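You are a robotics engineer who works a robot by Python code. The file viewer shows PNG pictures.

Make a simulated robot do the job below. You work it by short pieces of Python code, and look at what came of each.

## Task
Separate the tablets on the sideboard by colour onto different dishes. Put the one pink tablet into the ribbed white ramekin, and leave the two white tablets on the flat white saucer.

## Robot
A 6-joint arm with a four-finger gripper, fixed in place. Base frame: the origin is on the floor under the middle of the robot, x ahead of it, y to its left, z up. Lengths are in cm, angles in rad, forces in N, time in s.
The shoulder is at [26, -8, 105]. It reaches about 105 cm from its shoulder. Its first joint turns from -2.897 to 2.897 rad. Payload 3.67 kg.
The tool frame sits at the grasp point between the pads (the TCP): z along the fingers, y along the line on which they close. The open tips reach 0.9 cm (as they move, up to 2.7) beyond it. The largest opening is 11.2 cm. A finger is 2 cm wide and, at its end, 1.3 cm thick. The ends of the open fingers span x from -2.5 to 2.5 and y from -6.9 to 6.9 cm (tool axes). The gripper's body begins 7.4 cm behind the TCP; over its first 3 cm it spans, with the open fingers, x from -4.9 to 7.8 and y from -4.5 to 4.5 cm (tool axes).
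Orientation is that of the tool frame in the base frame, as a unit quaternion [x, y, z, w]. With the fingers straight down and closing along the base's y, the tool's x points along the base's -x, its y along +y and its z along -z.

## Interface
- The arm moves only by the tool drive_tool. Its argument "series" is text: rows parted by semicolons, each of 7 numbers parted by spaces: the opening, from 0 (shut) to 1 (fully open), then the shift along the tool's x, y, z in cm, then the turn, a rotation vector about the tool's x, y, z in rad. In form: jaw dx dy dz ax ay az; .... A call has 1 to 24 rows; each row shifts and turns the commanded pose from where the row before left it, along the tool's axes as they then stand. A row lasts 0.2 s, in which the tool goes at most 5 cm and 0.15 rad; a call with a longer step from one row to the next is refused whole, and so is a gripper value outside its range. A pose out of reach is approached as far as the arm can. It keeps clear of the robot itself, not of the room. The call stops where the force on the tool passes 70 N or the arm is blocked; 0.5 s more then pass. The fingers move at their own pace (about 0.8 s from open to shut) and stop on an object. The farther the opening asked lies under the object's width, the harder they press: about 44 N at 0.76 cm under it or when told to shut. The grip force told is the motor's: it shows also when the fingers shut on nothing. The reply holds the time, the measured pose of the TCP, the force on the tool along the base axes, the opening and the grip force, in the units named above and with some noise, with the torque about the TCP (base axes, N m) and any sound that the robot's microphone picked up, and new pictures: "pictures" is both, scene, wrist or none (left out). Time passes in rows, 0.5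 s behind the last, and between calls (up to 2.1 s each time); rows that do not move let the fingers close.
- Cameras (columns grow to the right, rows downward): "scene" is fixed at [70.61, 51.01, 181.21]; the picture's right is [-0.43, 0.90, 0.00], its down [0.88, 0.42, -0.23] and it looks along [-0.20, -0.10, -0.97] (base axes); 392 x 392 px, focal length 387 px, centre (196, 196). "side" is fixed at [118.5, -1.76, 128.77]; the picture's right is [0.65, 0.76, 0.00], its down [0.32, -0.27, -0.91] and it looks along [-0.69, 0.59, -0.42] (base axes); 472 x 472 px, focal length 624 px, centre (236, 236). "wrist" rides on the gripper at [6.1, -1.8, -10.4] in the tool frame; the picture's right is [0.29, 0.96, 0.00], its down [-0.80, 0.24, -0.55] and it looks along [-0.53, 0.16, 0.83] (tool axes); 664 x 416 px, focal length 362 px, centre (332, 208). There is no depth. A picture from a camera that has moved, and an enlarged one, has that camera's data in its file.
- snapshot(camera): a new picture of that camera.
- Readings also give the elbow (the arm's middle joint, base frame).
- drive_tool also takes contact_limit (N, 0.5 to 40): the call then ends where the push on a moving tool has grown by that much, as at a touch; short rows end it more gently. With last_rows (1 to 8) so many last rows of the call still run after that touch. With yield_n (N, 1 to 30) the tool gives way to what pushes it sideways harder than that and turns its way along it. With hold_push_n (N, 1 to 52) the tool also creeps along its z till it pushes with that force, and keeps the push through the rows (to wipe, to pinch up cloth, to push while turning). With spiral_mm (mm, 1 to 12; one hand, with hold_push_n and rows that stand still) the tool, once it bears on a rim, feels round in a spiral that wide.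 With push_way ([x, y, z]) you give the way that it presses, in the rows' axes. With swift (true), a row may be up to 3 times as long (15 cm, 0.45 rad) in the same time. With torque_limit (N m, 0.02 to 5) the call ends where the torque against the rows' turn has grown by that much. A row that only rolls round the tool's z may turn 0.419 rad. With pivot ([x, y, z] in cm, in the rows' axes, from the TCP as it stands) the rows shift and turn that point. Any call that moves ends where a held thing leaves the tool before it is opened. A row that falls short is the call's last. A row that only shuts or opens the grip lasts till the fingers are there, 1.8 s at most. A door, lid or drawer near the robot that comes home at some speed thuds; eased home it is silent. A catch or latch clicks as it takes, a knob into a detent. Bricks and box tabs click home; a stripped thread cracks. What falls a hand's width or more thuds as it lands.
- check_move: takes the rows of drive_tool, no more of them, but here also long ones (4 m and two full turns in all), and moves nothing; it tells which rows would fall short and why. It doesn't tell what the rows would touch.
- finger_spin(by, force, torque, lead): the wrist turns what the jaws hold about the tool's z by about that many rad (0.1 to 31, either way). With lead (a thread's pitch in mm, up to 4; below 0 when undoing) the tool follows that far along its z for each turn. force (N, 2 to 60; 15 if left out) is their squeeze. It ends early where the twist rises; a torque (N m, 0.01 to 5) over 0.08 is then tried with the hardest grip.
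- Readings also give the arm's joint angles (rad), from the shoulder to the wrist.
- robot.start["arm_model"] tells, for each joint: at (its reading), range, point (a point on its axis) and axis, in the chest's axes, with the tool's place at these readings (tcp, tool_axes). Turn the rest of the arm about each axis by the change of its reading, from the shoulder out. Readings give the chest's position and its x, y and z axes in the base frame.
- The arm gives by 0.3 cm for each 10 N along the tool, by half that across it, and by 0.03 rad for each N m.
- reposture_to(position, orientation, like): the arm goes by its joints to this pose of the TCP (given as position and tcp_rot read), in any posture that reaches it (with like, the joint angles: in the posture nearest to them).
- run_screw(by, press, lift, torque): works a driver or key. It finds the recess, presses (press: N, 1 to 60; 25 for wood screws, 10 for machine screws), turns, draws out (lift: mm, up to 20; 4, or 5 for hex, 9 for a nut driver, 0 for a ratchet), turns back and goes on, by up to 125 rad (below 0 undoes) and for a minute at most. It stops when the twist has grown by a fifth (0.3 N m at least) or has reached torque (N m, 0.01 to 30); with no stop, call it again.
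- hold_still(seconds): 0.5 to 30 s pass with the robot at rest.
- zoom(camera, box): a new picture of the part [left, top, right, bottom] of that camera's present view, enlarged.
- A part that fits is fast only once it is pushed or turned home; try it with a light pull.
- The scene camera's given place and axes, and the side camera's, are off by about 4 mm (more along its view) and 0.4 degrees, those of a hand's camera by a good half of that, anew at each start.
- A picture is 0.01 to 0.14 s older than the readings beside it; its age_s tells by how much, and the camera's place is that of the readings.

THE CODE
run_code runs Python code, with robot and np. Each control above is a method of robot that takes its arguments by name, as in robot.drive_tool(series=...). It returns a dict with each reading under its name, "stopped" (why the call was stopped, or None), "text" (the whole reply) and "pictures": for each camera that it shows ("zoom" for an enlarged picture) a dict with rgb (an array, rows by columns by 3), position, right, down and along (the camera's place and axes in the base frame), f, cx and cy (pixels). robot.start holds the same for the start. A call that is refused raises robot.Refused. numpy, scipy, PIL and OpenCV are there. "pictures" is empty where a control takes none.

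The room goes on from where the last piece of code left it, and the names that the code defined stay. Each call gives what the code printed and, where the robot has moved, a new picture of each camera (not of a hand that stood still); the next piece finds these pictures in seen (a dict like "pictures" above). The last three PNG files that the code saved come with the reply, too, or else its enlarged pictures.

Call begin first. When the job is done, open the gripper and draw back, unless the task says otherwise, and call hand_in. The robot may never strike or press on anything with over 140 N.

Request:
begin()

```text
The code runs in /workdir/runs/start0.
t: 0.0
position: [20.25, 46.73, 113.84]
tcp_rot: [0.0, 1.0, 0.0, -0.001]
contact_force: [-0.4, 0.2, -0.9]
ft_torque: [-0.01, 0.01, -0.02]
gripper_width: 11.21
gripper_force: 0.1
joint angles: [-1.805, 0.321, 0.0, 1.524, 0.002, 1.295, 1.803]
elbow: [22.05, 8.52, 144.03]
chest position: [26.12, 0.15, 104.76]
chest axes: [[1.0, 0.0, -0.0009], [0.0, 1.0, -0.001], [0.0009, 0.001, 1.0]]
at 0 s; pictures: scene, wrist, side
```

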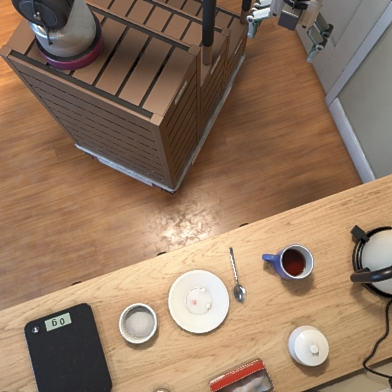

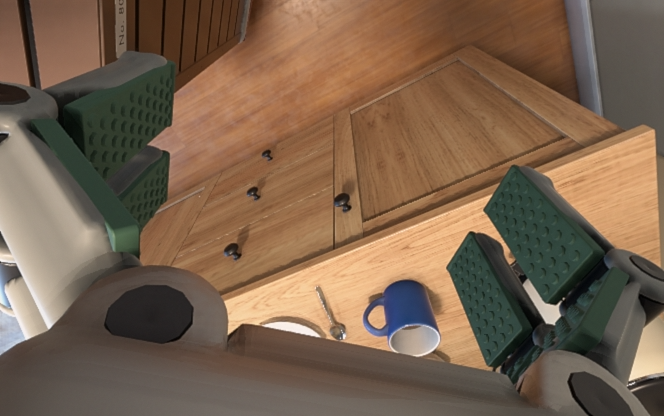

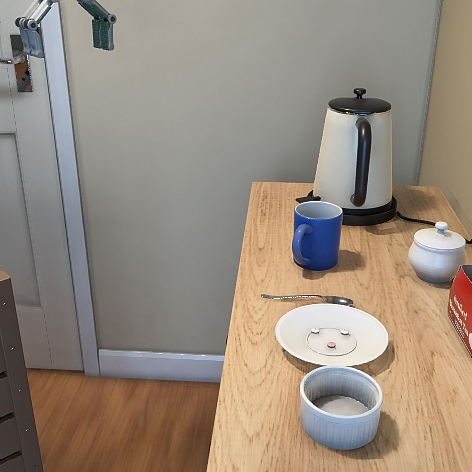

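```python
print(robot.start.keys())
print(robot.start['arm_model'])
for k,v in robot.start['pictures'].items():
    print(k,{a:b for a,b in v.items() if a!='rgb'})
z1=robot.zoom(camera='scene',box=[165,265,235,335])
z2=robot.zoom(camera='side',box=[270,285,395,385])
z3=robot.zoom(camera='scene',box=[100,240,260,392])
print(z1['text']); print({a:b for a,b in z1['pictures']['zoom'].items() if a!='rgb'})
```

```text
dict_keys(['stopped', 'text', 't', 'position', 'tcp_rot', 'contact_force', 'ft_torque', 'gripper_width', 'gripper_force', 'joint angles', 'elbow', 'chest position', 'chest axes', 'pictures', 'arm_model'])
{'at': [-1.80397, 0.32097, 0.0, 1.52455, 0.00087, 1.29521, 1.80223], 'range': [[-2.86234, 2.86234], [-1.46608, 2.05949], [0.0, 0.0], [0.03491, 2.56563], [-2.86234, 2.86234], [-2.00713, 2.00713], [-3.00197, 3.00197]], 'point': [[-0.08, -8.09, -14.91], [-0.1, -8.1, 0.09], [-1.04, -4.21, 12.17], [-4.1, 8.57, 39.08], [-7.03, 20.9, 39.68], [-6.0, 46.44, 32.76], [-6.0, 46.45, 25.76]], 'axis': [[0.0009, 0.001, -1.0], [-0.9729, -0.231, -0.0011], [0.0, 0.0, 0.0], [-0.9729, -0.231, -0.0011], [-0.2221, 0.9367, -0.2706], [-0.973, -0.2308, -0.0002], [-0.0002, 0.0016, -1.0]], 'slides': [False, False, False, False, False, False, False], 'tcp': [-6.0, 46.48, 9.11], 'tool_axes': [[-1.0, -0.0015, 0.0002], [-0.0015, 1.0, 0.0016], [-0.0002, 0.0016, -1.0]]}
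scene {'position': array([ 70.61,  51.01, 181.21]), 'right': array([-0.4322,  0.9018,  0.    ]), 'down': array([ 0.8786,  0.421 , -0.2254]), 'along': array([-0.2033, -0.0974, -0.9743]), 'f': 386.8, 'cx': 196.0, 'cy': 196.0, 'age_s': 0.095}
wrist {'position': array([ 14.14,  44.89, 124.07]), 'right': array([-2.895e-01,  9.572e-01,  5.000e-04]), 'down': array([0.7972, 0.2409, 0.5536]), 'along': array([ 0.5298,  0.1607, -0.8327]), 'f': 362.3, 'cx': 332.0, 'cy': 208.0, 'age_s': 0.095}
side {'position': array([118.5 ,  -1.76, 128.77]), 'right': array([0.6486, 0.7612, 0.    ]), 'down': array([ 0.3199, -0.2726, -0.9074]), 'along': array([-0.6907,  0.5885, -0.4203]), 'f': 624.1, 'cx': 236.0, 'cy': 236.0, 'age_s': 0.079}
5.60 times; it has an f, cx and cy of its own
{'position': array([ 70.61,  51.01, 181.21]), 'right': array([-0.4322,  0.9018,  0.    ]), 'down': array([ 0.8786,  0.421 , -0.2254]), 'along': array([-0.2033, -0.0974, -0.9743]), 'f': 2166.3, 'cx': 173.6, 'cy': -386.4, 'age_s': 0.095}
at 0 s; pictures: 002_zoom.png, 003_zoom.png, 004_zoom.png
```

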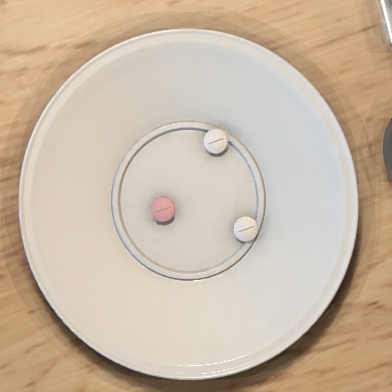

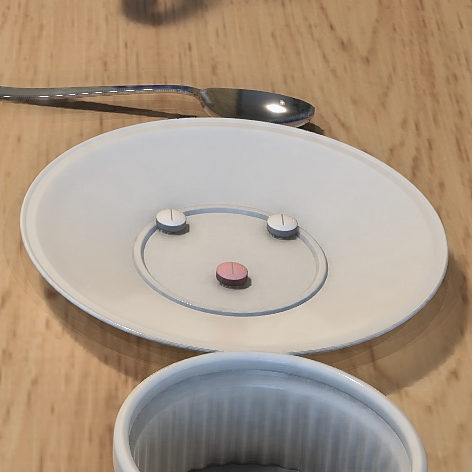

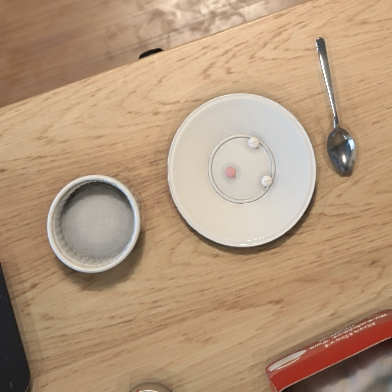

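```python
from scipy.spatial.transform import Rotation as R
import cv2
from PIL import Image
def ray(p,u,v):
    d=np.array(p['along'])+np.array(p['right'])*(u-p['cx'])/p['f']+np.array(p['down'])*(v-p['cy'])/p['f']
    return np.array(p['position'],float),d/np.linalg.norm(d)
def tri(*rs):
    A=np.zeros((3,3));b=np.zeros(3)
    for o,d in rs:
        M=np.eye(3)-np.outer(d,d);A+=M;b+=M@o
    x=np.linalg.solve(A,b)
    return x,[round(float(np.linalg.norm(np.cross(x-o,d))),3) for o,d in rs]
def onz(r,z):
    o,d=r;return o+d*(z-o[2])/d[2]
def proj(p,X):
    d=np.array(X)-p['position'];z=d@p['along']
    return np.array([p['cx']+p['f']*(d@p['right'])/z,p['cy']+p['f']*(d@p['down'])/z])
np.set_printoptions(precision=3,suppress=True)
Z1,Z2,Z3=[z['pictures']['zoom'] for z in (z1,z2,z3)]
for n,a,b in [('pink',(163,209),(232,270)),('wA',(216,141),(171,217)),('wB',(246,229),(282,221))]:
    print(n,tri(ray(Z1,*a),ray(Z2,*b)))
S=robot.start['pictures']
print('ramekin rim',tri(ray(Z3,94,224),ray(S['side'],341.5,391)))
print('saucer rim',tri(ray(Z1,189,204),ray(Z2,234,234)))
print('spoon end',tri(ray(Z3,320,38),ray(S['side'],262,296)))
print('mug rim',tri(ray(S['scene'],296,262),ray(S['side'],318,210)))
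z4=robot.zoom(camera='side',box=[280,345,400,465])
z5=robot.zoom(camera='scene',box=[105,290,171,356])
z6=robot.zoom(camera='scene',box=[230,0,350,120])
```

```text
pink (array([74.464, 52.324, 81.322]), [0.039, 0.039])
wA (array([70.783, 53.187, 81.293]), [0.047, 0.047])
wB (array([73.62 , 56.   , 81.344]), [0.069, 0.069])
ramekin rim (array([84.412, 42.435, 84.859]), [0.035, 0.035])
saucer rim (array([73.724, 53.238, 82.039]), [0.07, 0.07])
spoon end (array([58.054, 54.965, 80.301]), [0.003, 0.003])
mug rim (array([55.589, 69.635, 89.812]), [0.161, 0.161])
at 0 s; pictures: 005_zoom.png, 006_zoom.png, 007_zoom.png
```

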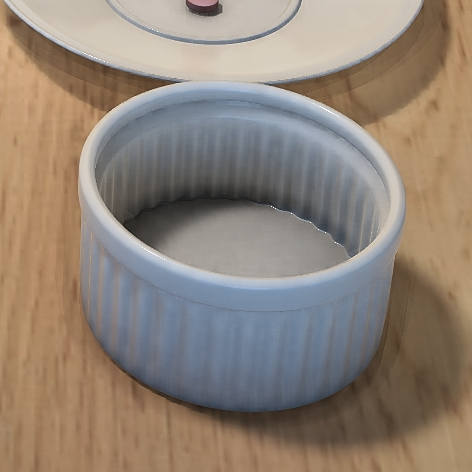

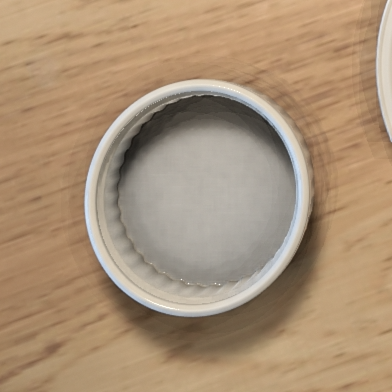

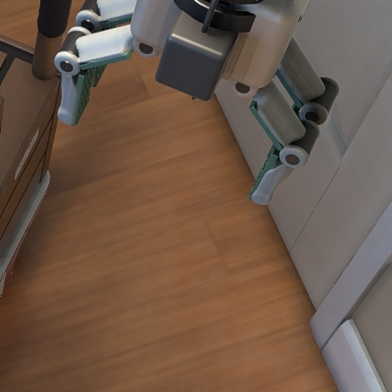

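```python
last=robot.start
def pose(r=None):
    r=r or last
    return np.array(r['position'],float),R.from_quat(r['tcp_rot'])
def ori(az,tilt):
    # tool -x points toward azimuth az; tilt>0: fingers point outward along az
    return R.from_euler('z',az,degrees=True)*R.from_euler('y',-tilt,degrees=True)*R.from_quat([0,1,0,0])
def rows_to(p1,R1,jaw,step=3.0,astep=0.1,p0=None,R0=None,nmin=1):
    if p0 is None: p0,R0=pose()
    p1=np.array(p1,float)
    rv=(R0.inv()*R1).as_rotvec()
    n=int(max(nmin,np.ceil(np.linalg.norm(p1-p0)/step),np.ceil(np.linalg.norm(rv)/astep)))
    rows=[];Rc=R0
    for i in range(n):
        d=Rc.inv().apply((p1-p0)/n)
        rows.append([jaw,*d,*(rv/n)])
        Rc=Rc*R.from_rotvec(rv/n)
    return rows
def ser(rows): return '; '.join(' '.join('%.4f'%x for x in r) for r in rows)
def drive(rows,**k):
    global last
    last=robot.drive_tool(series=ser(rows),**k)
    print({a:last[a] for a in ('stopped','position','tcp_rot','contact_force','ft_torque','gripper_width','gripper_force')})
    return last
print(ori(20,15).as_matrix())
rows=rows_to([68,48,96],ori(20,15),0.2,step=3)
print(len(rows)); print(robot.check_move(series=ser(rows))['text'])
```

```text
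[[-0.908 -0.342  0.243]
 [-0.33   0.94   0.089]
 [-0.259  0.    -0.966]]
17
every row is in reach
at 0 s; pictures: scene, wrist, side
```

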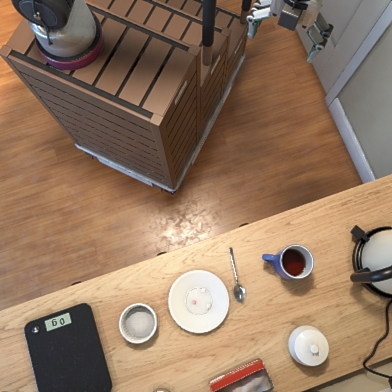

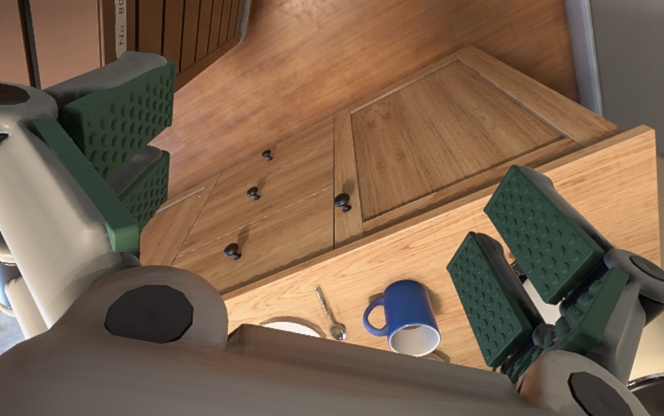

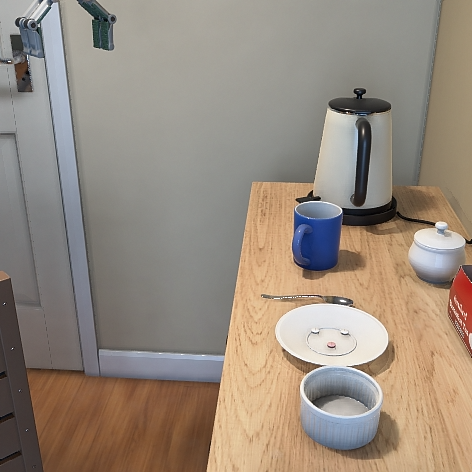

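```python
drive(rows);
r=robot.hold_still(seconds=0.5); last=r; print(r['text'])
```

```text
{'stopped': None, 'position': [67.88, 47.9, 96.21], 'tcp_rot': [-0.171, 0.976, 0.022, 0.129], 'contact_force': [0.5, 0.2, 0.4], 'ft_torque': [0.01, -0.03, -0.01], 'gripper_width': 2.26, 'gripper_force': 0.0}
t: 5.0
position: [67.73, 47.85, 96.23]
tcp_rot: [-0.171, 0.977, 0.021, 0.129]
contact_force: [-0.2, 0.7, 0.0]
mean force: [0.59, -0.48, 0.03]
ft_torque: [0.04, 0.06, -0.01]
gripper_width: 2.26
gripper_force: 0.1
joint angles: [-1.086, 0.684, 0.0, 1.475, -0.246, 0.805, 0.894]
elbow: [39.72, 18.26, 135.1]
chest position: [26.17, 0.18, 104.75]
chest axes: [[1.0, 0.0, -0.0014], [0.0, 1.0, -0.0012], [0.0014, 0.0012, 1.0]]
at 5 s; pictures: scene, wrist, side
```

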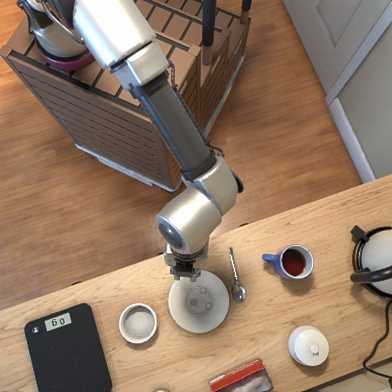

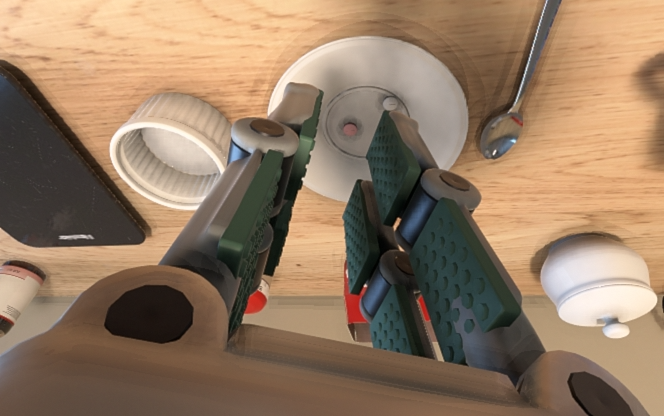

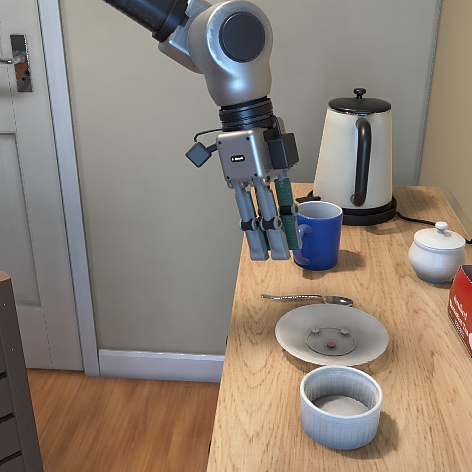

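```python
za=robot.zoom(camera='side',box=[230,195,310,275])
zb=robot.zoom(camera='wrist',box=[270,60,450,240])
zc=robot.zoom(camera='scene',box=[155,245,235,325])
W1=seen['wrist']
print({a:b for a,b in W1.items() if a!='rgb'})
ZA,ZB,ZC=[z['pictures']['zoom'] for z in (za,zb,zc)]
print(ZB['rgb'].shape,{a:b for a,b in ZB.items() if a!='rgb'})
print('pink pred',proj(ZB,[74.464,52.324,81.322]),'wA',proj(ZB,[70.783,53.187,81.293]))
```

```text
{'position': array([ 60.4 ,  43.27, 104.58]), 'right': array([-0.588,  0.805, -0.077]), 'down': array([0.508, 0.442, 0.74 ]), 'along': array([ 0.629,  0.396, -0.669]), 'f': 362.3, 'cx': 332.0, 'cy': 208.0, 'age_s': 0.102}
(416, 664, 3) {'position': array([ 60.4 ,  43.27, 104.58]), 'right': array([-0.588,  0.805, -0.077]), 'down': array([0.508, 0.442, 0.74 ]), 'along': array([ 0.629,  0.396, -0.669]), 'f': 837.3, 'cx': 267.3, 'cy': 342.0, 'age_s': 0.102}
pink pred [291.536 160.841] wA [385.422  98.691]
at 5 s; pictures: 013_zoom.png, 014_zoom.png, 015_zoom.png
```

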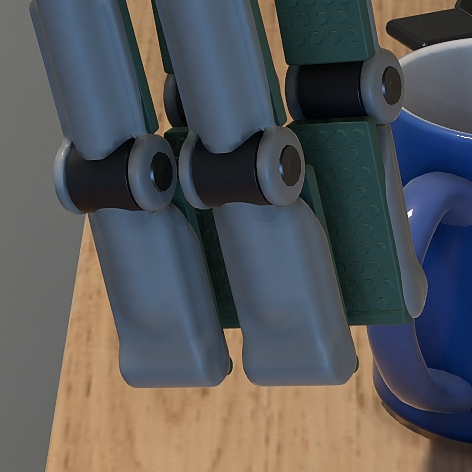

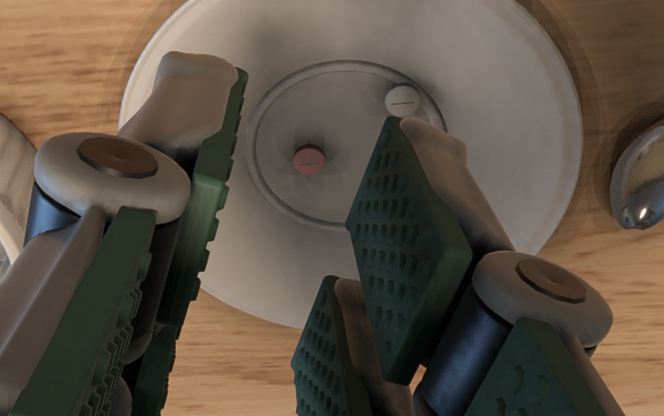

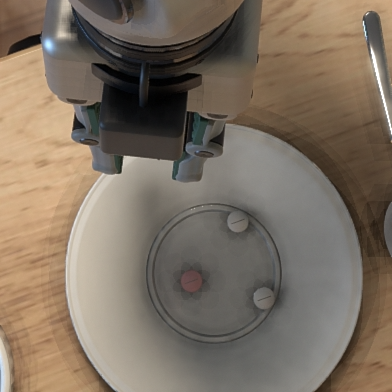

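```python
def totool(r,rd=None):
    p,Rr=pose(rd);o,d=r
    return Rr.inv().apply(o-p),Rr.inv().apply(d)
def ony(r,y):
    o,d=r;return o+d*(y-o[1])/d[1]
def onx(r,x):
    o,d=r;return o+d*(x-o[0])/d[0]
print(totool(ray(ZB,ZB['cx'],ZB['cy'])))
for uv in [(388,117),(346,226),(326,276),(291,365)]:
    print(uv,ony(totool(ray(ZB,*uv)),1.13))
print('by x',onx(totool(ray(ZB,388,117)),2.5),onx(totool(ray(ZB,248,72)),2.5),onx(totool(ray(ZB,346,226)),.5),onx(totool(ray(ZB,326,276)),-.5),onx(totool(ray(ZB,291,365)),-2.5))
print('side',ony(totool(ray(ZA,408,323)),1.13), ony(totool(ray(ZA,232,368)),-1.13),ony(totool(ray(ZA,358,366)),-1.13))
print(tri(ray(ZB,310,158),ray(Z1,163,209),ray(Z2,232,270)))
print(tri(ray(ZB,310,158),ray(Z2,232,270)),tri(ray(ZB,310,158),ray(Z1,163,209)))
print(onz(ray(ZB,310,158),81.3),onz(ray(ZB,403,99),81.3))
rd1=last
```

```text
(array([  5.999,  -1.847, -10.248]), array([-0.528,  0.161,  0.834]))
(388, 117) [2.536 1.13  2.24 ]
(346, 226) [0.651 1.13  2.209]
(326, 276) [-0.343  1.13   2.244]
(291, 365) [-2.294  1.13   2.268]
by x [2.5   1.161 2.371] [ 2.5   -1.078  2.492] [0.5   1.214 2.56 ] [-0.5    1.204  2.553] [-2.5    1.204  2.58 ]
side [-2.315  1.13   2.631] [ 0.824 -1.13   2.663] [-2.195 -1.13   2.669]
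(array([74.284, 52.567, 81.119]), [0.307, 0.306, 0.053])
(array([74.12 , 52.786, 80.993]), [0.083, 0.083]) (array([74.326, 52.6  , 81.046]), [0.305, 0.305])
[73.998 52.743 81.3  ] [70.449 53.615 81.3  ]
at 5 s; pictures: none, as the robot has not moved
```

```python
Rg=ori(-15,10)
G=np.array([1.8,0,2.5])
pink=np.array([74.15,52.7,80.8])
tgt=pink+[0,0,4.5]-Rg.apply(G)
print(tgt)
rows=rows_to(tgt,Rg,0.17,step=1.5,astep=0.07)
print(robot.check_move(series=ser(rows+rows_to(tgt-[0,0,4.5],Rg,0.17,p0=tgt,R0=Rg)))['text'])
drive(rows+[[0.17,0,0,0,0,0,0]]*3)
print(last['joint angles'])
za=robot.zoom(camera='side',box=[290,285,370,365])
zb=robot.zoom(camera='wrist',box=[290,50,420,190])
```

```text
[75.443 52.354 88.075]
every row is in reach
{'stopped': None, 'position': [75.49, 52.48, 87.99], 'tcp_rot': [0.127, 0.988, -0.008, 0.086], 'contact_force': [-0.3, -0.6, 0.0], 'ft_torque': [-0.01, 0.0, 0.0], 'gripper_width': 1.93, 'gripper_force': 0.0}
[-1.023, 1.079, 0.0, 0.899, -0.185, 1.114, 1.356]
at 8 s; pictures: scene, wrist, side, 018_zoom.png, 019_zoom.png
```

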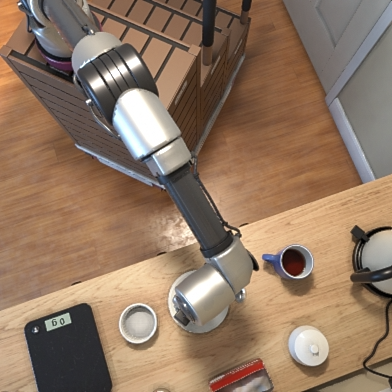

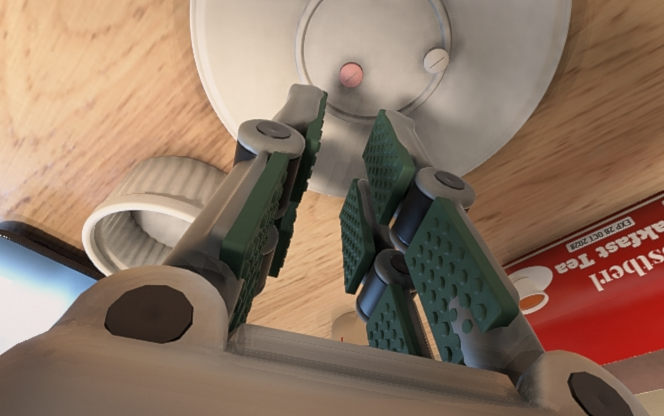

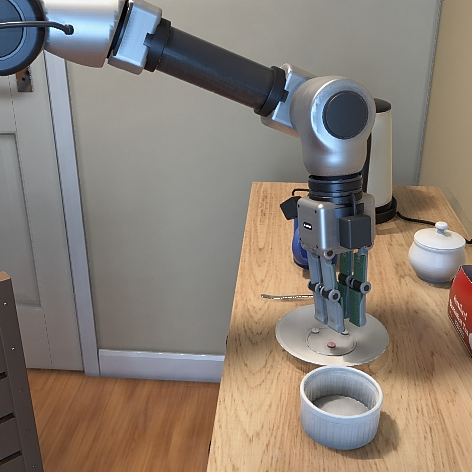

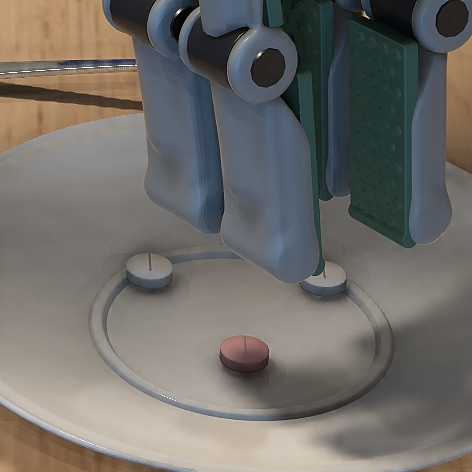

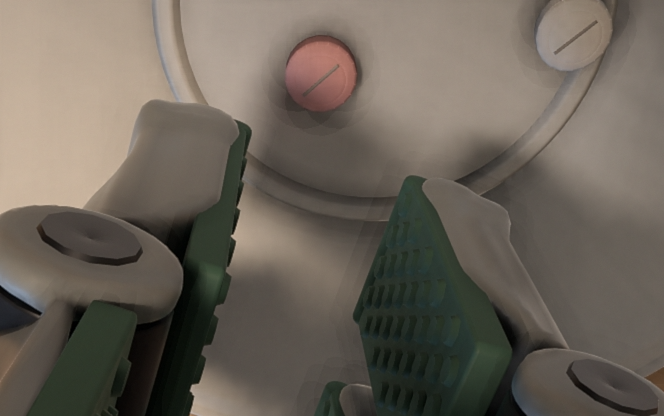

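```python
ZA2,ZB2=[z['pictures']['zoom'] for z in (za,zb)]
rd2=last
print('ww',tri(ray(ZB,310,159),ray(ZB2,321,79)))
print('w2-side',tri(ray(ZB2,321,79),ray(ZA2,244.5,346)))
print('w2-scene',tri(ray(ZB2,321,79),ray(Z1,163,209)))
for z in (81.0,81.2,81.4): print(onz(ray(ZB2,321,79),z))
for uv,x in [((408,176),2.5),((251,126),2.5),((353,318),0.5),((328,382),-0.5)]:
    rr=totool(ray(ZB2,*uv));print(uv,onx(rr,x),ony(rr,0.965*np.sign(uv[0]-300)))
for uv,y in [((411,247),.965),((349,212),.965),((323,271),-.965),((328,200),.965)]:
    print(uv,ony(totool(ray(ZA2,*uv)),y))
p,Rr=pose()
print(Rr.inv().apply(tri(ray(ZB2,321,79),ray(ZA2,244.5,346))[0]-p))
print(Rr.inv().apply(tri(ray(ZB2,353,318),ray(ZA2,328,200))[0]-p),Rr.inv().apply(tri(ray(ZB2,328,382),ray(ZA2,349,212))[0]-p))
```

```text
ww (array([74.4  , 52.976, 80.763]), [0.053, 0.053])
w2-side (array([74.202, 52.826, 81.067]), [0.167, 0.167])
w2-scene (array([74.513, 52.66 , 80.642]), [0.301, 0.301])
[74.352 52.952 81.   ]
[74.266 52.947 81.2  ]
[74.18  52.942 81.4  ]
(408, 176) [2.5   1.025 2.699] [2.575 0.965 2.431]
(251, 126) [ 2.5   -0.962  2.802] [ 2.513 -0.965  2.757]
(353, 318) [0.5   1.024 2.743] [0.615 0.965 2.479]
(328, 382) [-0.5    1.014  2.733] [-0.389  0.965  2.516]
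(411, 247) [-2.247  0.965  2.693]
(349, 212) [-0.011  0.965  2.705]
(323, 271) [-1.793 -0.965  2.898]
(328, 200) [0.771 0.965 2.705]
[ 2.505 -0.032  6.591]
[0.599 0.927 2.602] [-0.327  0.865  2.514]
at 8 s; pictures: none, as the robot has not moved
```

```python
G=np.array([1.8,0,2.62])
pink=np.array([74.28,52.9,80.75])
tgt=pink+[0,0,1.4]-Rg.apply(G)
print(tgt)
J=0.17
drive(rows_to(tgt,Rg,J,step=0.6)+[[J,0,0,0,0,0,0]]*3)
za=robot.zoom(camera='side',box=[290,295,370,375])
zb=robot.zoom(camera='wrist',box=[300,70,410,170])
ZA3,ZB3=[z['pictures']['zoom'] for z in (za,zb)];rd3=last
```

```text
[75.553 52.559 85.043]
{'stopped': None, 'position': [75.55, 52.64, 85.14], 'tcp_rot': [0.132, 0.987, -0.013, 0.088], 'contact_force': [0.0, 1.0, -0.8], 'ft_torque': [0.03, -0.04, 0.0], 'gripper_width': 1.93, 'gripper_force': 0.1}
at 9 s; pictures: scene, wrist, side, 022_zoom.png, 023_zoom.png
```

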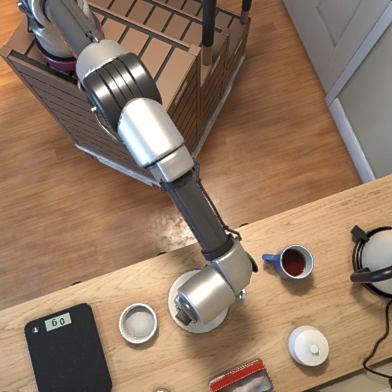

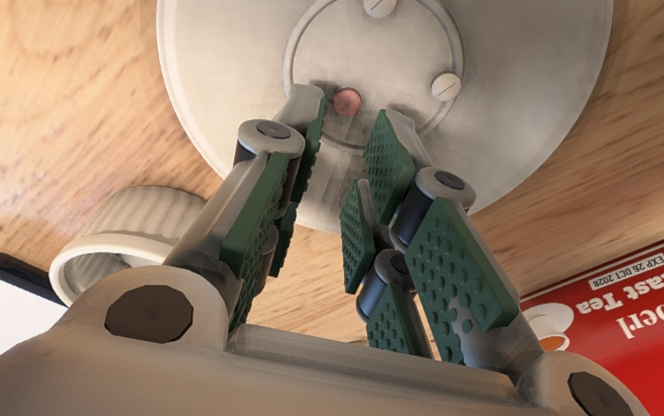

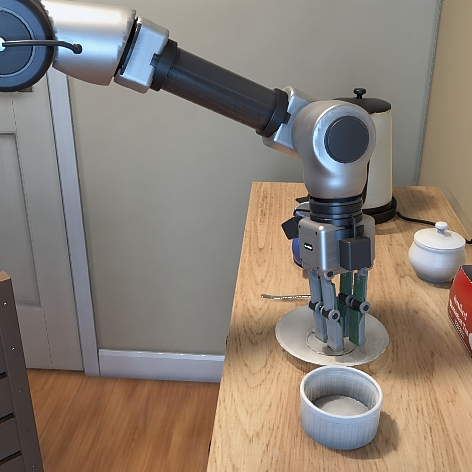

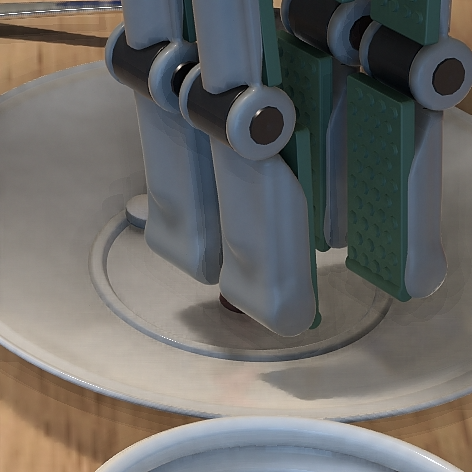

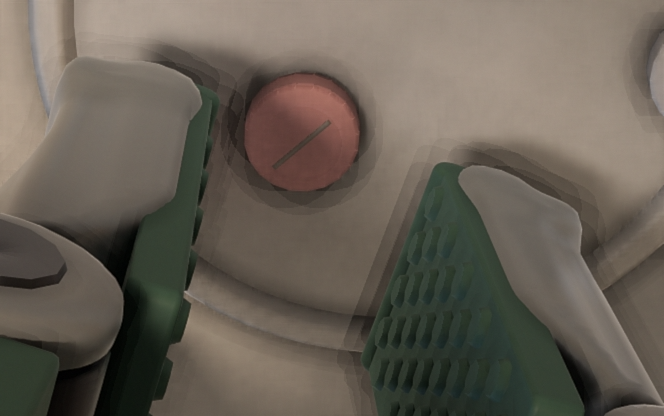

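```python
r3=ray(ZB3,302,144)
print('www',tri(ray(ZB,310,159),ray(ZB2,321,79),r3), tri(ray(ZB2,321,79),r3), tri(r3,ray(ZA2,244.5,346)))
p,Rr=pose()
for z in (80.8,81.0,81.2,81.4):
    X=onz(r3,z);print(X,Rr.inv().apply(X-p), 'diam',114*((X-ZB3['position'])@ZB3['along'])/ZB3['f'])
for uv,x in [((437,163),2.5),((218,97),2.5),((362,362),0.5)]:
    rr=totool(ray(ZB3,*uv));print(uv,onx(rr,x),ony(rr,0.965*np.sign(uv[0]-300)))
print(Rr.as_matrix())
print(p+Rr.apply([2.5,0,2.62]))
```

```text
www (array([74.381, 52.929, 80.912]), [0.109, 0.026, 0.107]) (array([73.835, 52.903, 82.19 ]), [0.021, 0.021]) (array([74.253, 52.761, 81.13 ]), [0.168, 0.168])
[74.549 52.889 80.8  ] [ 1.784 -0.012  4.089] diam 1.0960287337932033
[74.446 52.888 81.   ] [ 1.846 -0.041  3.874] diam 1.079657878919518
[74.342 52.887 81.2  ] [ 1.909 -0.07   3.66 ] diam 1.0632870240458325
[74.239 52.886 81.4  ] [ 1.972 -0.099  3.445] diam 1.046916169172148
(437, 163) [2.5   0.882 2.247] [2.397 0.965 2.617]
(218, 97) [ 2.5   -1.046  2.219] [ 2.184 -0.965  3.352]
(362, 362) [0.5   0.934 2.423] [0.44  0.965 2.562]
[[-0.95   0.263  0.17 ]
 [ 0.258  0.965 -0.049]
 [-0.177 -0.002 -0.984]]
[73.622 53.158 82.118]
at 9 s; pictures: none, as the robot has not moved
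```

```python
d=Rg.inv().apply([0,0,-0.08])
drive([[J,*d,0,0,0]]*22,contact_limit=2.0)
print(last['text'])
r=robot.hold_still(seconds=0.5); last=r; print(r['text'])
za=robot.zoom(camera='side',box=[290,295,370,375])
zb=robot.zoom(camera='wrist',box=[300,70,410,170])
ZA4,ZB4=[z['pictures']['zoom'] for z in (za,zb)];rd4=last
```

```text
{'stopped': "stopped in row 20: the force on the tool changed by as much as was asked; the commanded pose now lies on the row's line, as far along as the tool got", 'position': [75.69, 52.83, 83.62], 'tcp_rot': [0.132, 0.987, -0.013, 0.088], 'contact_force': [-0.3, 0.4, 0.1], 'ft_torque': [0.0, -0.02, 0.0], 'gripper_width': 1.93, 'gripper_force': 0.1}
t: 13.7
position: [75.69, 52.83, 83.62]
tcp_rot: [0.132, 0.987, -0.013, 0.088]
contact_force: [-0.3, 0.4, 0.1]
ft_torque: [0.0, -0.02, 0.0]
gripper_width: 1.93
gripper_force: 0.1
joint angles: [-1.025, 1.143, 0.0, 0.881, -0.195, 1.077, 1.377]
elbow: [46.55, 26.35, 118.89]
joints allow a turn about the tool's z of: [1.571, -4.363]
chest position: [26.13, 0.06, 104.87]
chest axes: [[1.0, 0.0, -0.0015], [0.0, 1.0, -0.0015], [0.0015, 0.0015, 1.0]]
stopped in row 20: the force on the tool changed by as much as was asked; the commanded pose now lies on the row's line, as far along as the tool got
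t: 14.2
position: [75.73, 52.79, 83.62]
tcp_rot: [0.132, 0.987, -0.013, 0.088]
contact_force: [-0.5, -0.3, 0.0]
mean force: [-0.43, -0.35, 0.34]
ft_torque: [-0.01, 0.03, 0.05]
gripper_width: 1.93
gripper_force: 0.1
joint angles: [-1.023, 1.143, 0.0, 0.881, -0.195, 1.077, 1.377]
elbow: [47.36, 26.29, 118.87]
chest position: [26.13, 0.06, 104.87]
chest axes: [[1.0, 0.0, -0.0015], [0.0, 1.0, -0.0015], [0.0015, 0.0015, 1.0]]
at 14 s; pictures: scene, wrist, side, 027_zoom.png, 028_zoom.png
```

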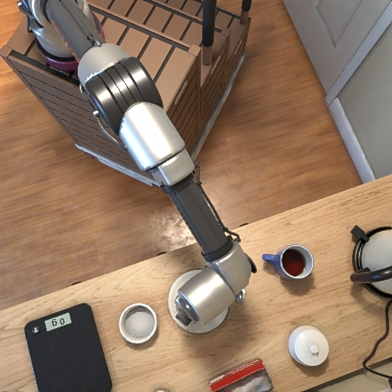

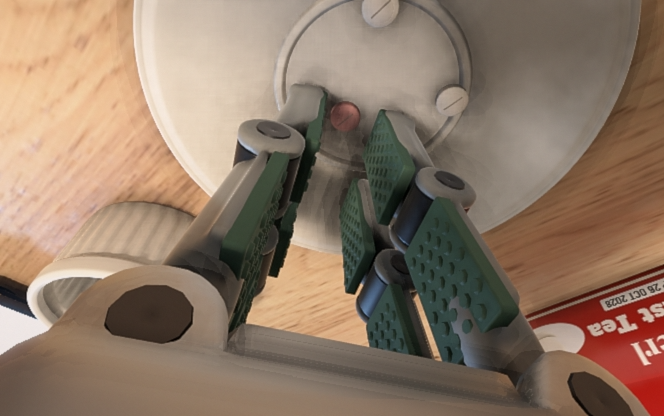

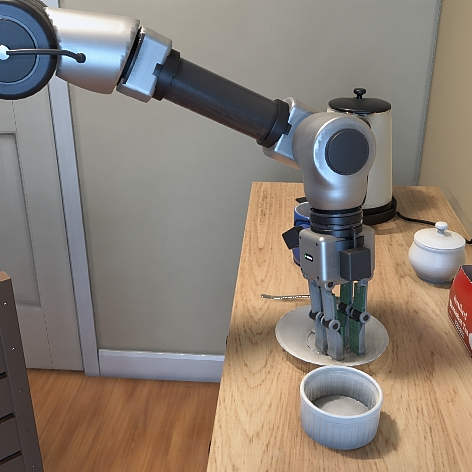

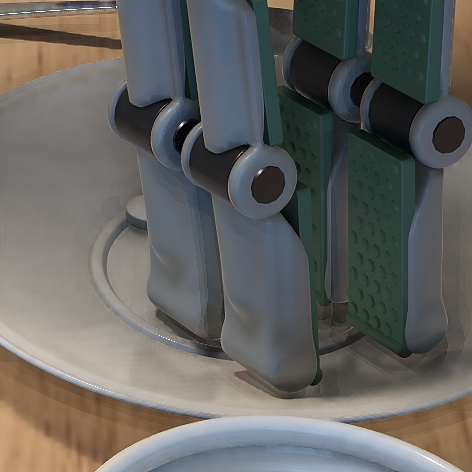

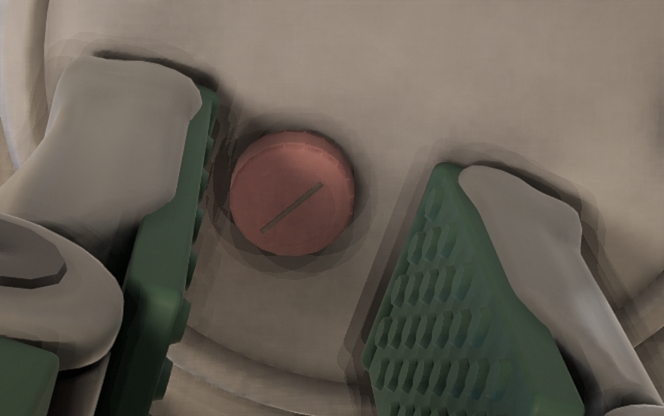

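```python
drive([[0.17,0,-0.08,-0.02,0,0,0],[0.17,0,0,0,0,0,0],[0.139,0,0,0,0,0,0],[0.108,0,0,0,0,0,0],[0.077,0,0,0,0,0,0]]+[[0.077,0,0,0,0,0,0]]*3)
print(last['text'])
zb=robot.zoom(camera='wrist',box=[300,70,410,170])
za=robot.zoom(camera='side',box=[290,295,370,375])
```

```text
{'stopped': None, 'position': [75.58, 52.55, 83.76], 'tcp_rot': [0.131, 0.987, -0.015, 0.086], 'contact_force': [0.3, 1.1, -0.3], 'ft_torque': [0.01, 0.0, 0.03], 'gripper_width': 1.06, 'gripper_force': 6.1}
t: 16.2
position: [75.58, 52.55, 83.76]
tcp_rot: [0.131, 0.987, -0.015, 0.086]
contact_force: [0.3, 1.1, -0.3]
mean force: [0.23, 0.02, -0.06]
ft_torque: [0.01, 0.0, 0.03]
gripper_width: 1.06
gripper_force: 6.1
joint angles: [-1.023, 1.14, 0.0, 0.89, -0.195, 1.075, 1.377]
elbow: [46.94, 26.46, 119.07]
joints allow a turn about the tool's z of: [1.571, -4.363]
chest position: [26.13, 0.06, 104.87]
chest axes: [[1.0, 0.0, -0.0016], [0.0, 1.0, -0.0015], [0.0016, 0.0015, 1.0]]
at 16 s; pictures: scene, wrist, side, 031_zoom.png, 032_zoom.png
```

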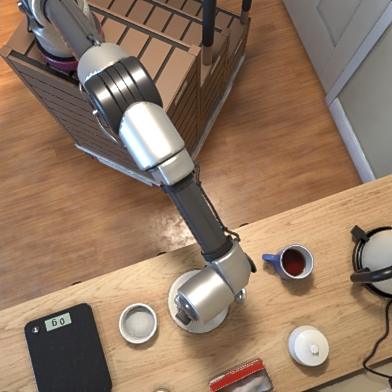

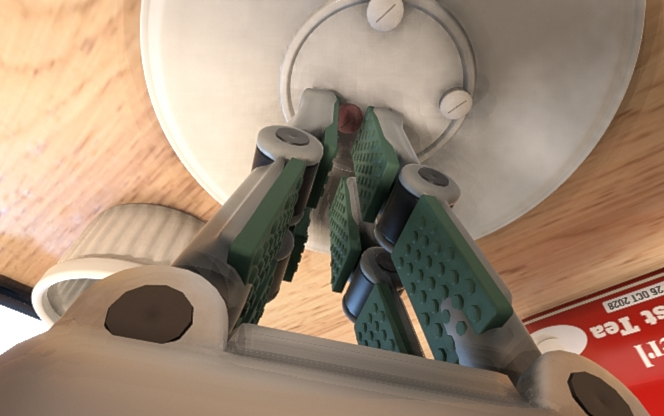

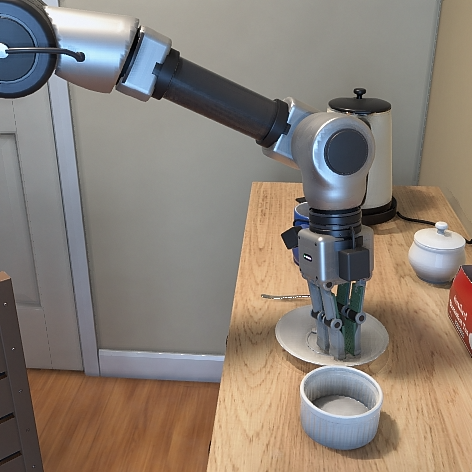

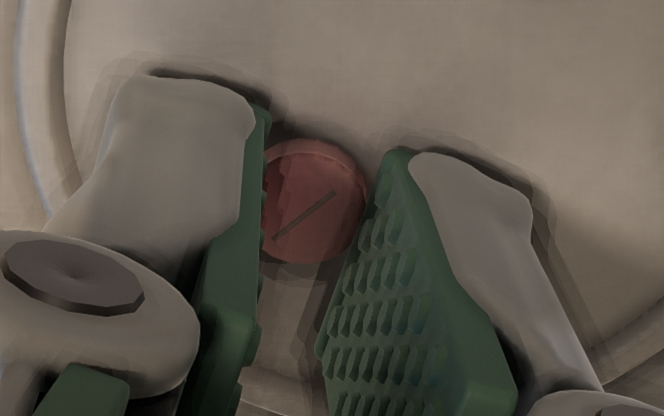

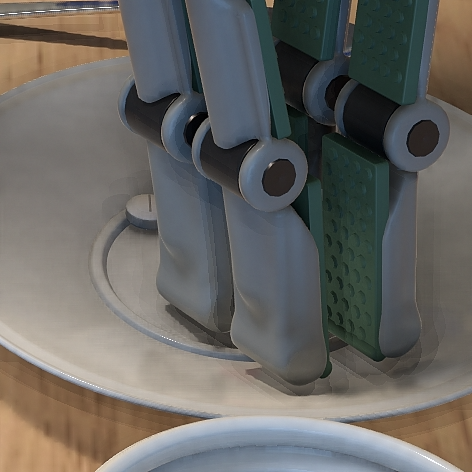

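```python
JG=0.077
d=Rg.inv().apply([0,0,0.25])
drive([[JG,*d,0,0,0]]*6+[[JG,0,0,0,0,0,0]]*2)
zb=robot.zoom(camera='wrist',box=[300,70,410,170])
za=robot.zoom(camera='side',box=[290,295,370,375])
```

```text
{'stopped': None, 'position': [75.72, 52.44, 85.28], 'tcp_rot': [0.131, 0.987, -0.015, 0.086], 'contact_force': [-0.1, 0.4, 0.2], 'ft_torque': [0.0, -0.03, -0.01], 'gripper_width': 1.06, 'gripper_force': 5.9}
at 18 s; pictures: scene, wrist, side, 035_zoom.png, 036_zoom.png
```

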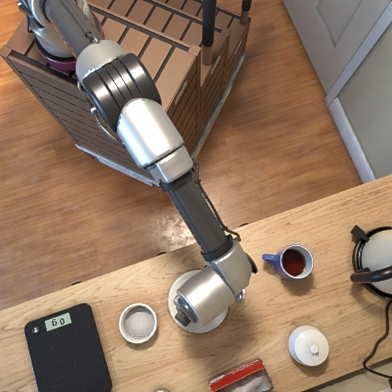

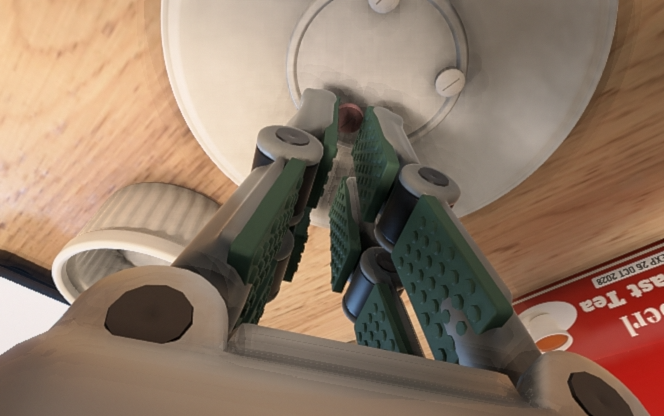

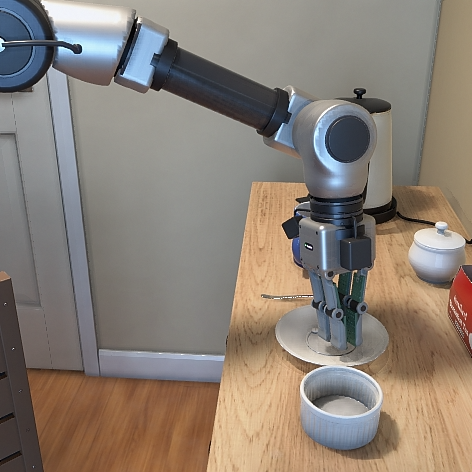

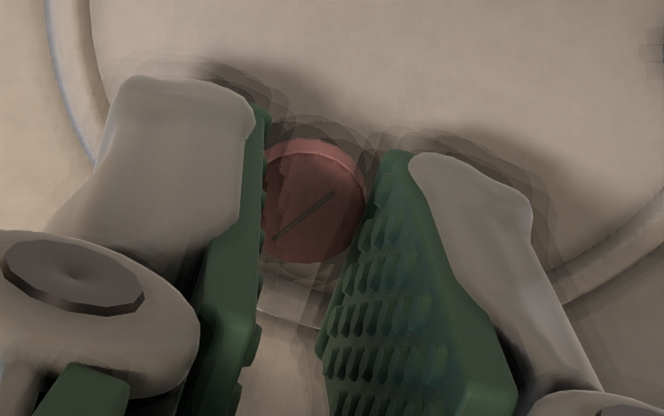

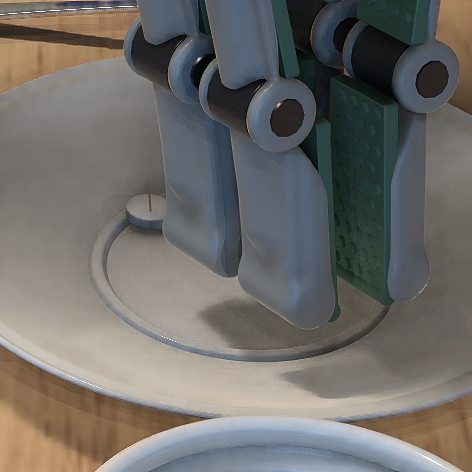

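```python
p,Rr=pose()
p1=p+[0,0,4.7]
Rr2=ori(-15,4)
ram=np.array([84.4,42.95,87.0])
p2=ram-Rr2.apply([0,0,2.65])
rows=rows_to(p1,Rr,JG,step=0.8)+rows_to(p2,Rr2,JG,step=1.1,p0=p1,R0=Rr)+[[JG,0,0,0,0,0,0]]*3
print(len(rows),p2)
c=robot.check_move(series=ser(rows))['text'];print(c)
if 'every row is in reach' in c:
    drive(rows)
    za=robot.zoom(camera='side',box=[280,330,400,450])
    ZA5=za['pictures']['zoom']
```

```text
21 [84.221 42.998 89.644]
every row is in reach
{'stopped': None, 'position': [84.19, 42.93, 89.72], 'tcp_rot': [0.13, 0.991, -0.005, 0.036], 'contact_force': [-0.3, -0.7, -0.5], 'ft_torque': [0.04, 0.0, 0.0], 'gripper_width': 1.06, 'gripper_force': 6.0}
at 22 s; pictures: scene, wrist, side, 040_zoom.png
```

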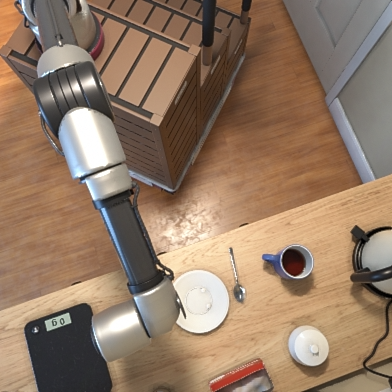

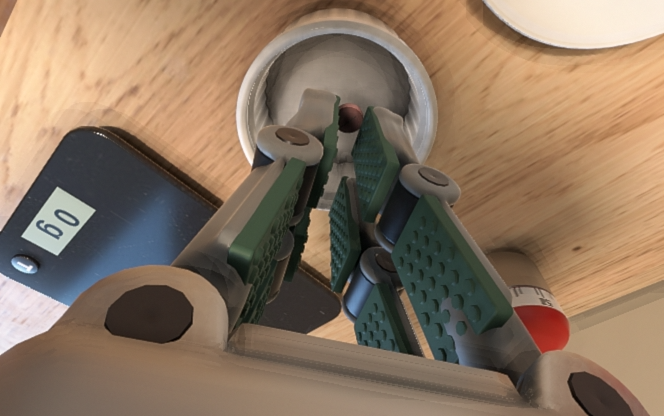

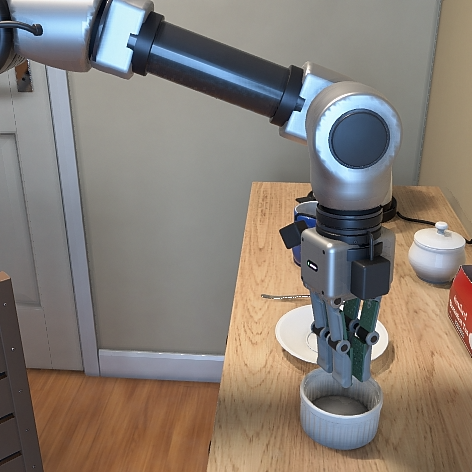

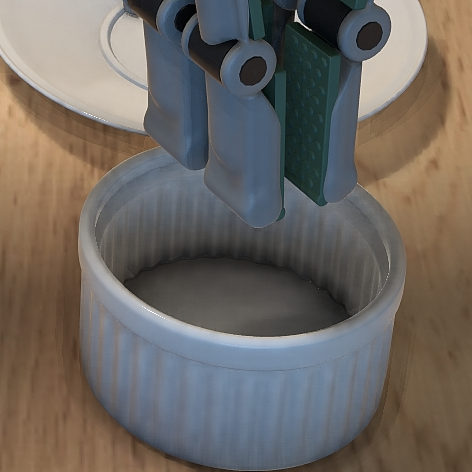

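```python
W=seen['wrist']
def circ(P):
    P=np.array(P)[:,:2];A=np.c_[2*P,np.ones(len(P))];s=np.linalg.lstsq(A,(P**2).sum(1),rcond=None)[0]
    return s[:2],np.sqrt(s[2]+s[0]**2+s[1]**2)
outer=[(237,110),(250,66),(290,30),(335,21),(385,34),(420,66),(438,115),(428,152),(246,155)]
Z4=z4['pictures']['zoom'];Z5=z5['pictures']['zoom']
for z in (84.2,84.5,84.8):
    print(z,circ([onz(ray(W,*u),z) for u in outer]))
print('scene outer',circ([onz(ray(Z5,*u),84.8) for u in [(85,198),(198,79),(311,198),(198,317)]]))
print('scene inner',circ([onz(ray(Z5,*u),84.8) for u in [(97,198),(198,91),(299,198),(198,305)]]))
print('scene floor',circ([onz(ray(Z5,*u),80.9) for u in [(118,195),(205,286),(140,255),(296,190),(205,97)]]))
im=Image.fromarray(W['rgb']).crop((220,0,460,220)).resize((960,880),Image.LANCZOS);im.save('w.png')
```

```text
84.2 (array([84.4  , 42.994]), np.float64(4.527319697308508))
84.5 (array([84.258, 42.993]), np.float64(4.4388378791204035))
84.8 (array([84.116, 42.991]), np.float64(4.350356060931539))
scene outer (array([84.388, 42.414]), np.float64(4.534060587817289))
scene inner (array([84.396, 42.418]), np.float64(4.0647136634960646))
scene floor (array([84.561, 42.294]), np.float64(3.7300383911356945))
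at 22 s; pictures: w.png
```

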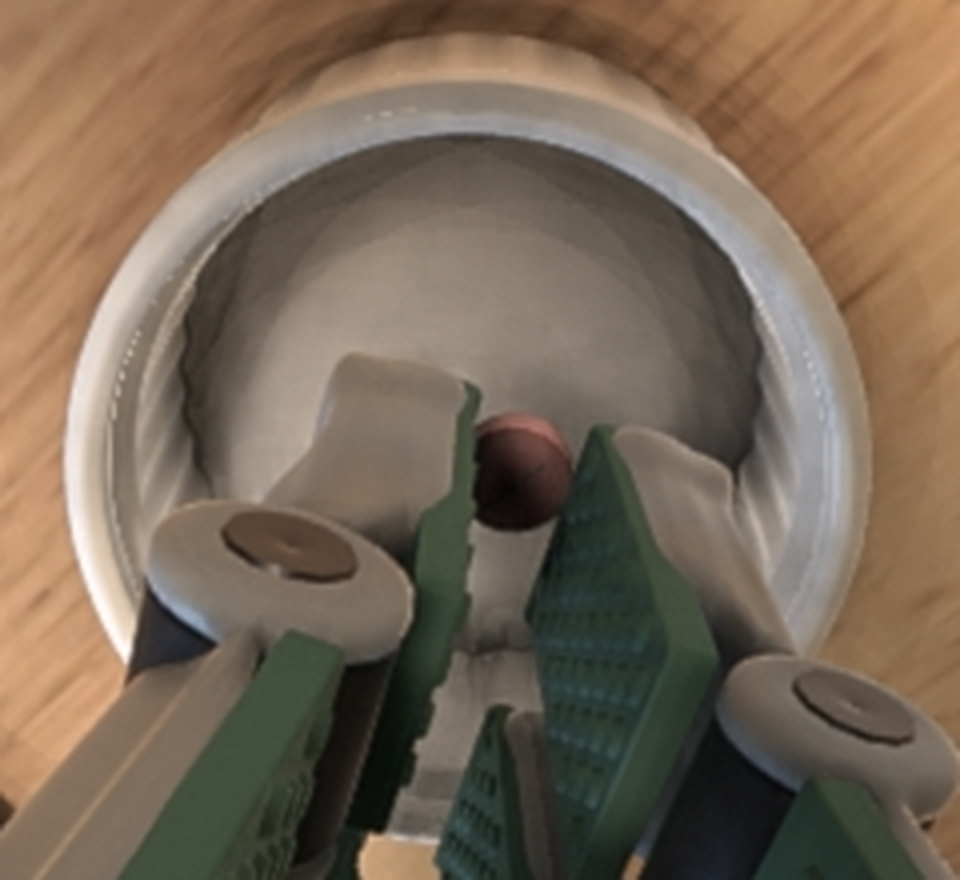

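```python
t=np.array([84.42,42.98,81.6])-Rr2.apply([0,0,2.65])
drive(rows_to(t,Rr2,JG,step=0.3)+[[JG,0,0,0,0,0,0]]*2,contact_limit=2.5)
za=robot.zoom(camera='side',box=[280,345,400,465])
```

```text
{'stopped': None, 'position': [84.24, 43.14, 83.97], 'tcp_rot': [0.13, 0.991, -0.005, 0.036], 'contact_force': [0.3, -0.2, -0.1], 'ft_torque': [-0.03, 0.0, 0.01], 'gripper_width': 1.06, 'gripper_force': 6.1}
at 27 s; pictures: scene, wrist, side, 043_zoom.png
```

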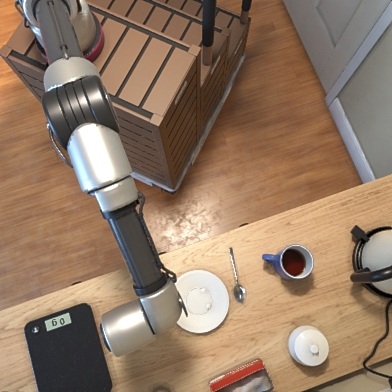

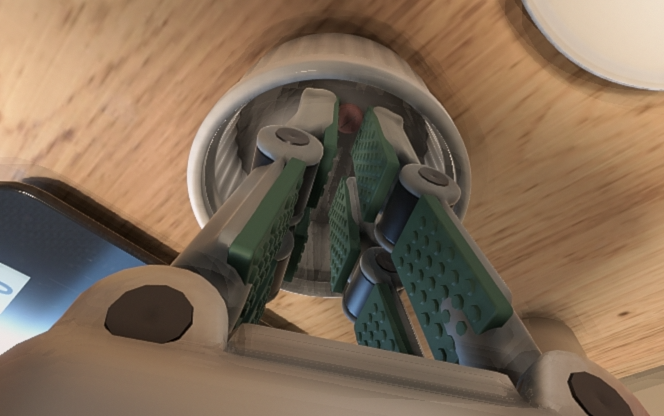

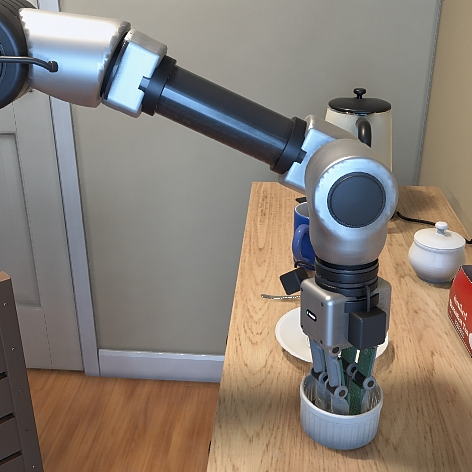

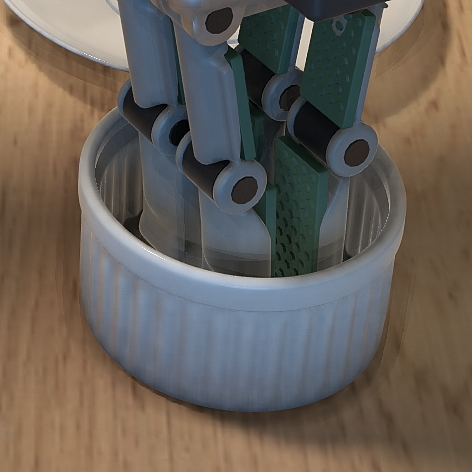

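```python
d=Rr2.inv().apply([0,-0.005,-0.07])
drive([[JG,*d,0,0,0]]*14,contact_limit=2.0)
zb=robot.zoom(camera='wrist',box=[300,70,410,170])
```

```text
{'stopped': "stopped in row 6: the force on the tool changed by as much as was asked; the commanded pose now lies on the row's line, as far along as the tool got", 'position': [84.29, 43.21, 83.81], 'tcp_rot': [0.13, 0.991, -0.005, 0.036], 'contact_force': [-0.2, -0.7, -0.1], 'ft_torque': [0.0, 0.0, 0.0], 'gripper_width': 1.06, 'gripper_force': 6.2}
at 28 s; pictures: scene, wrist, side, 046_zoom.png
```

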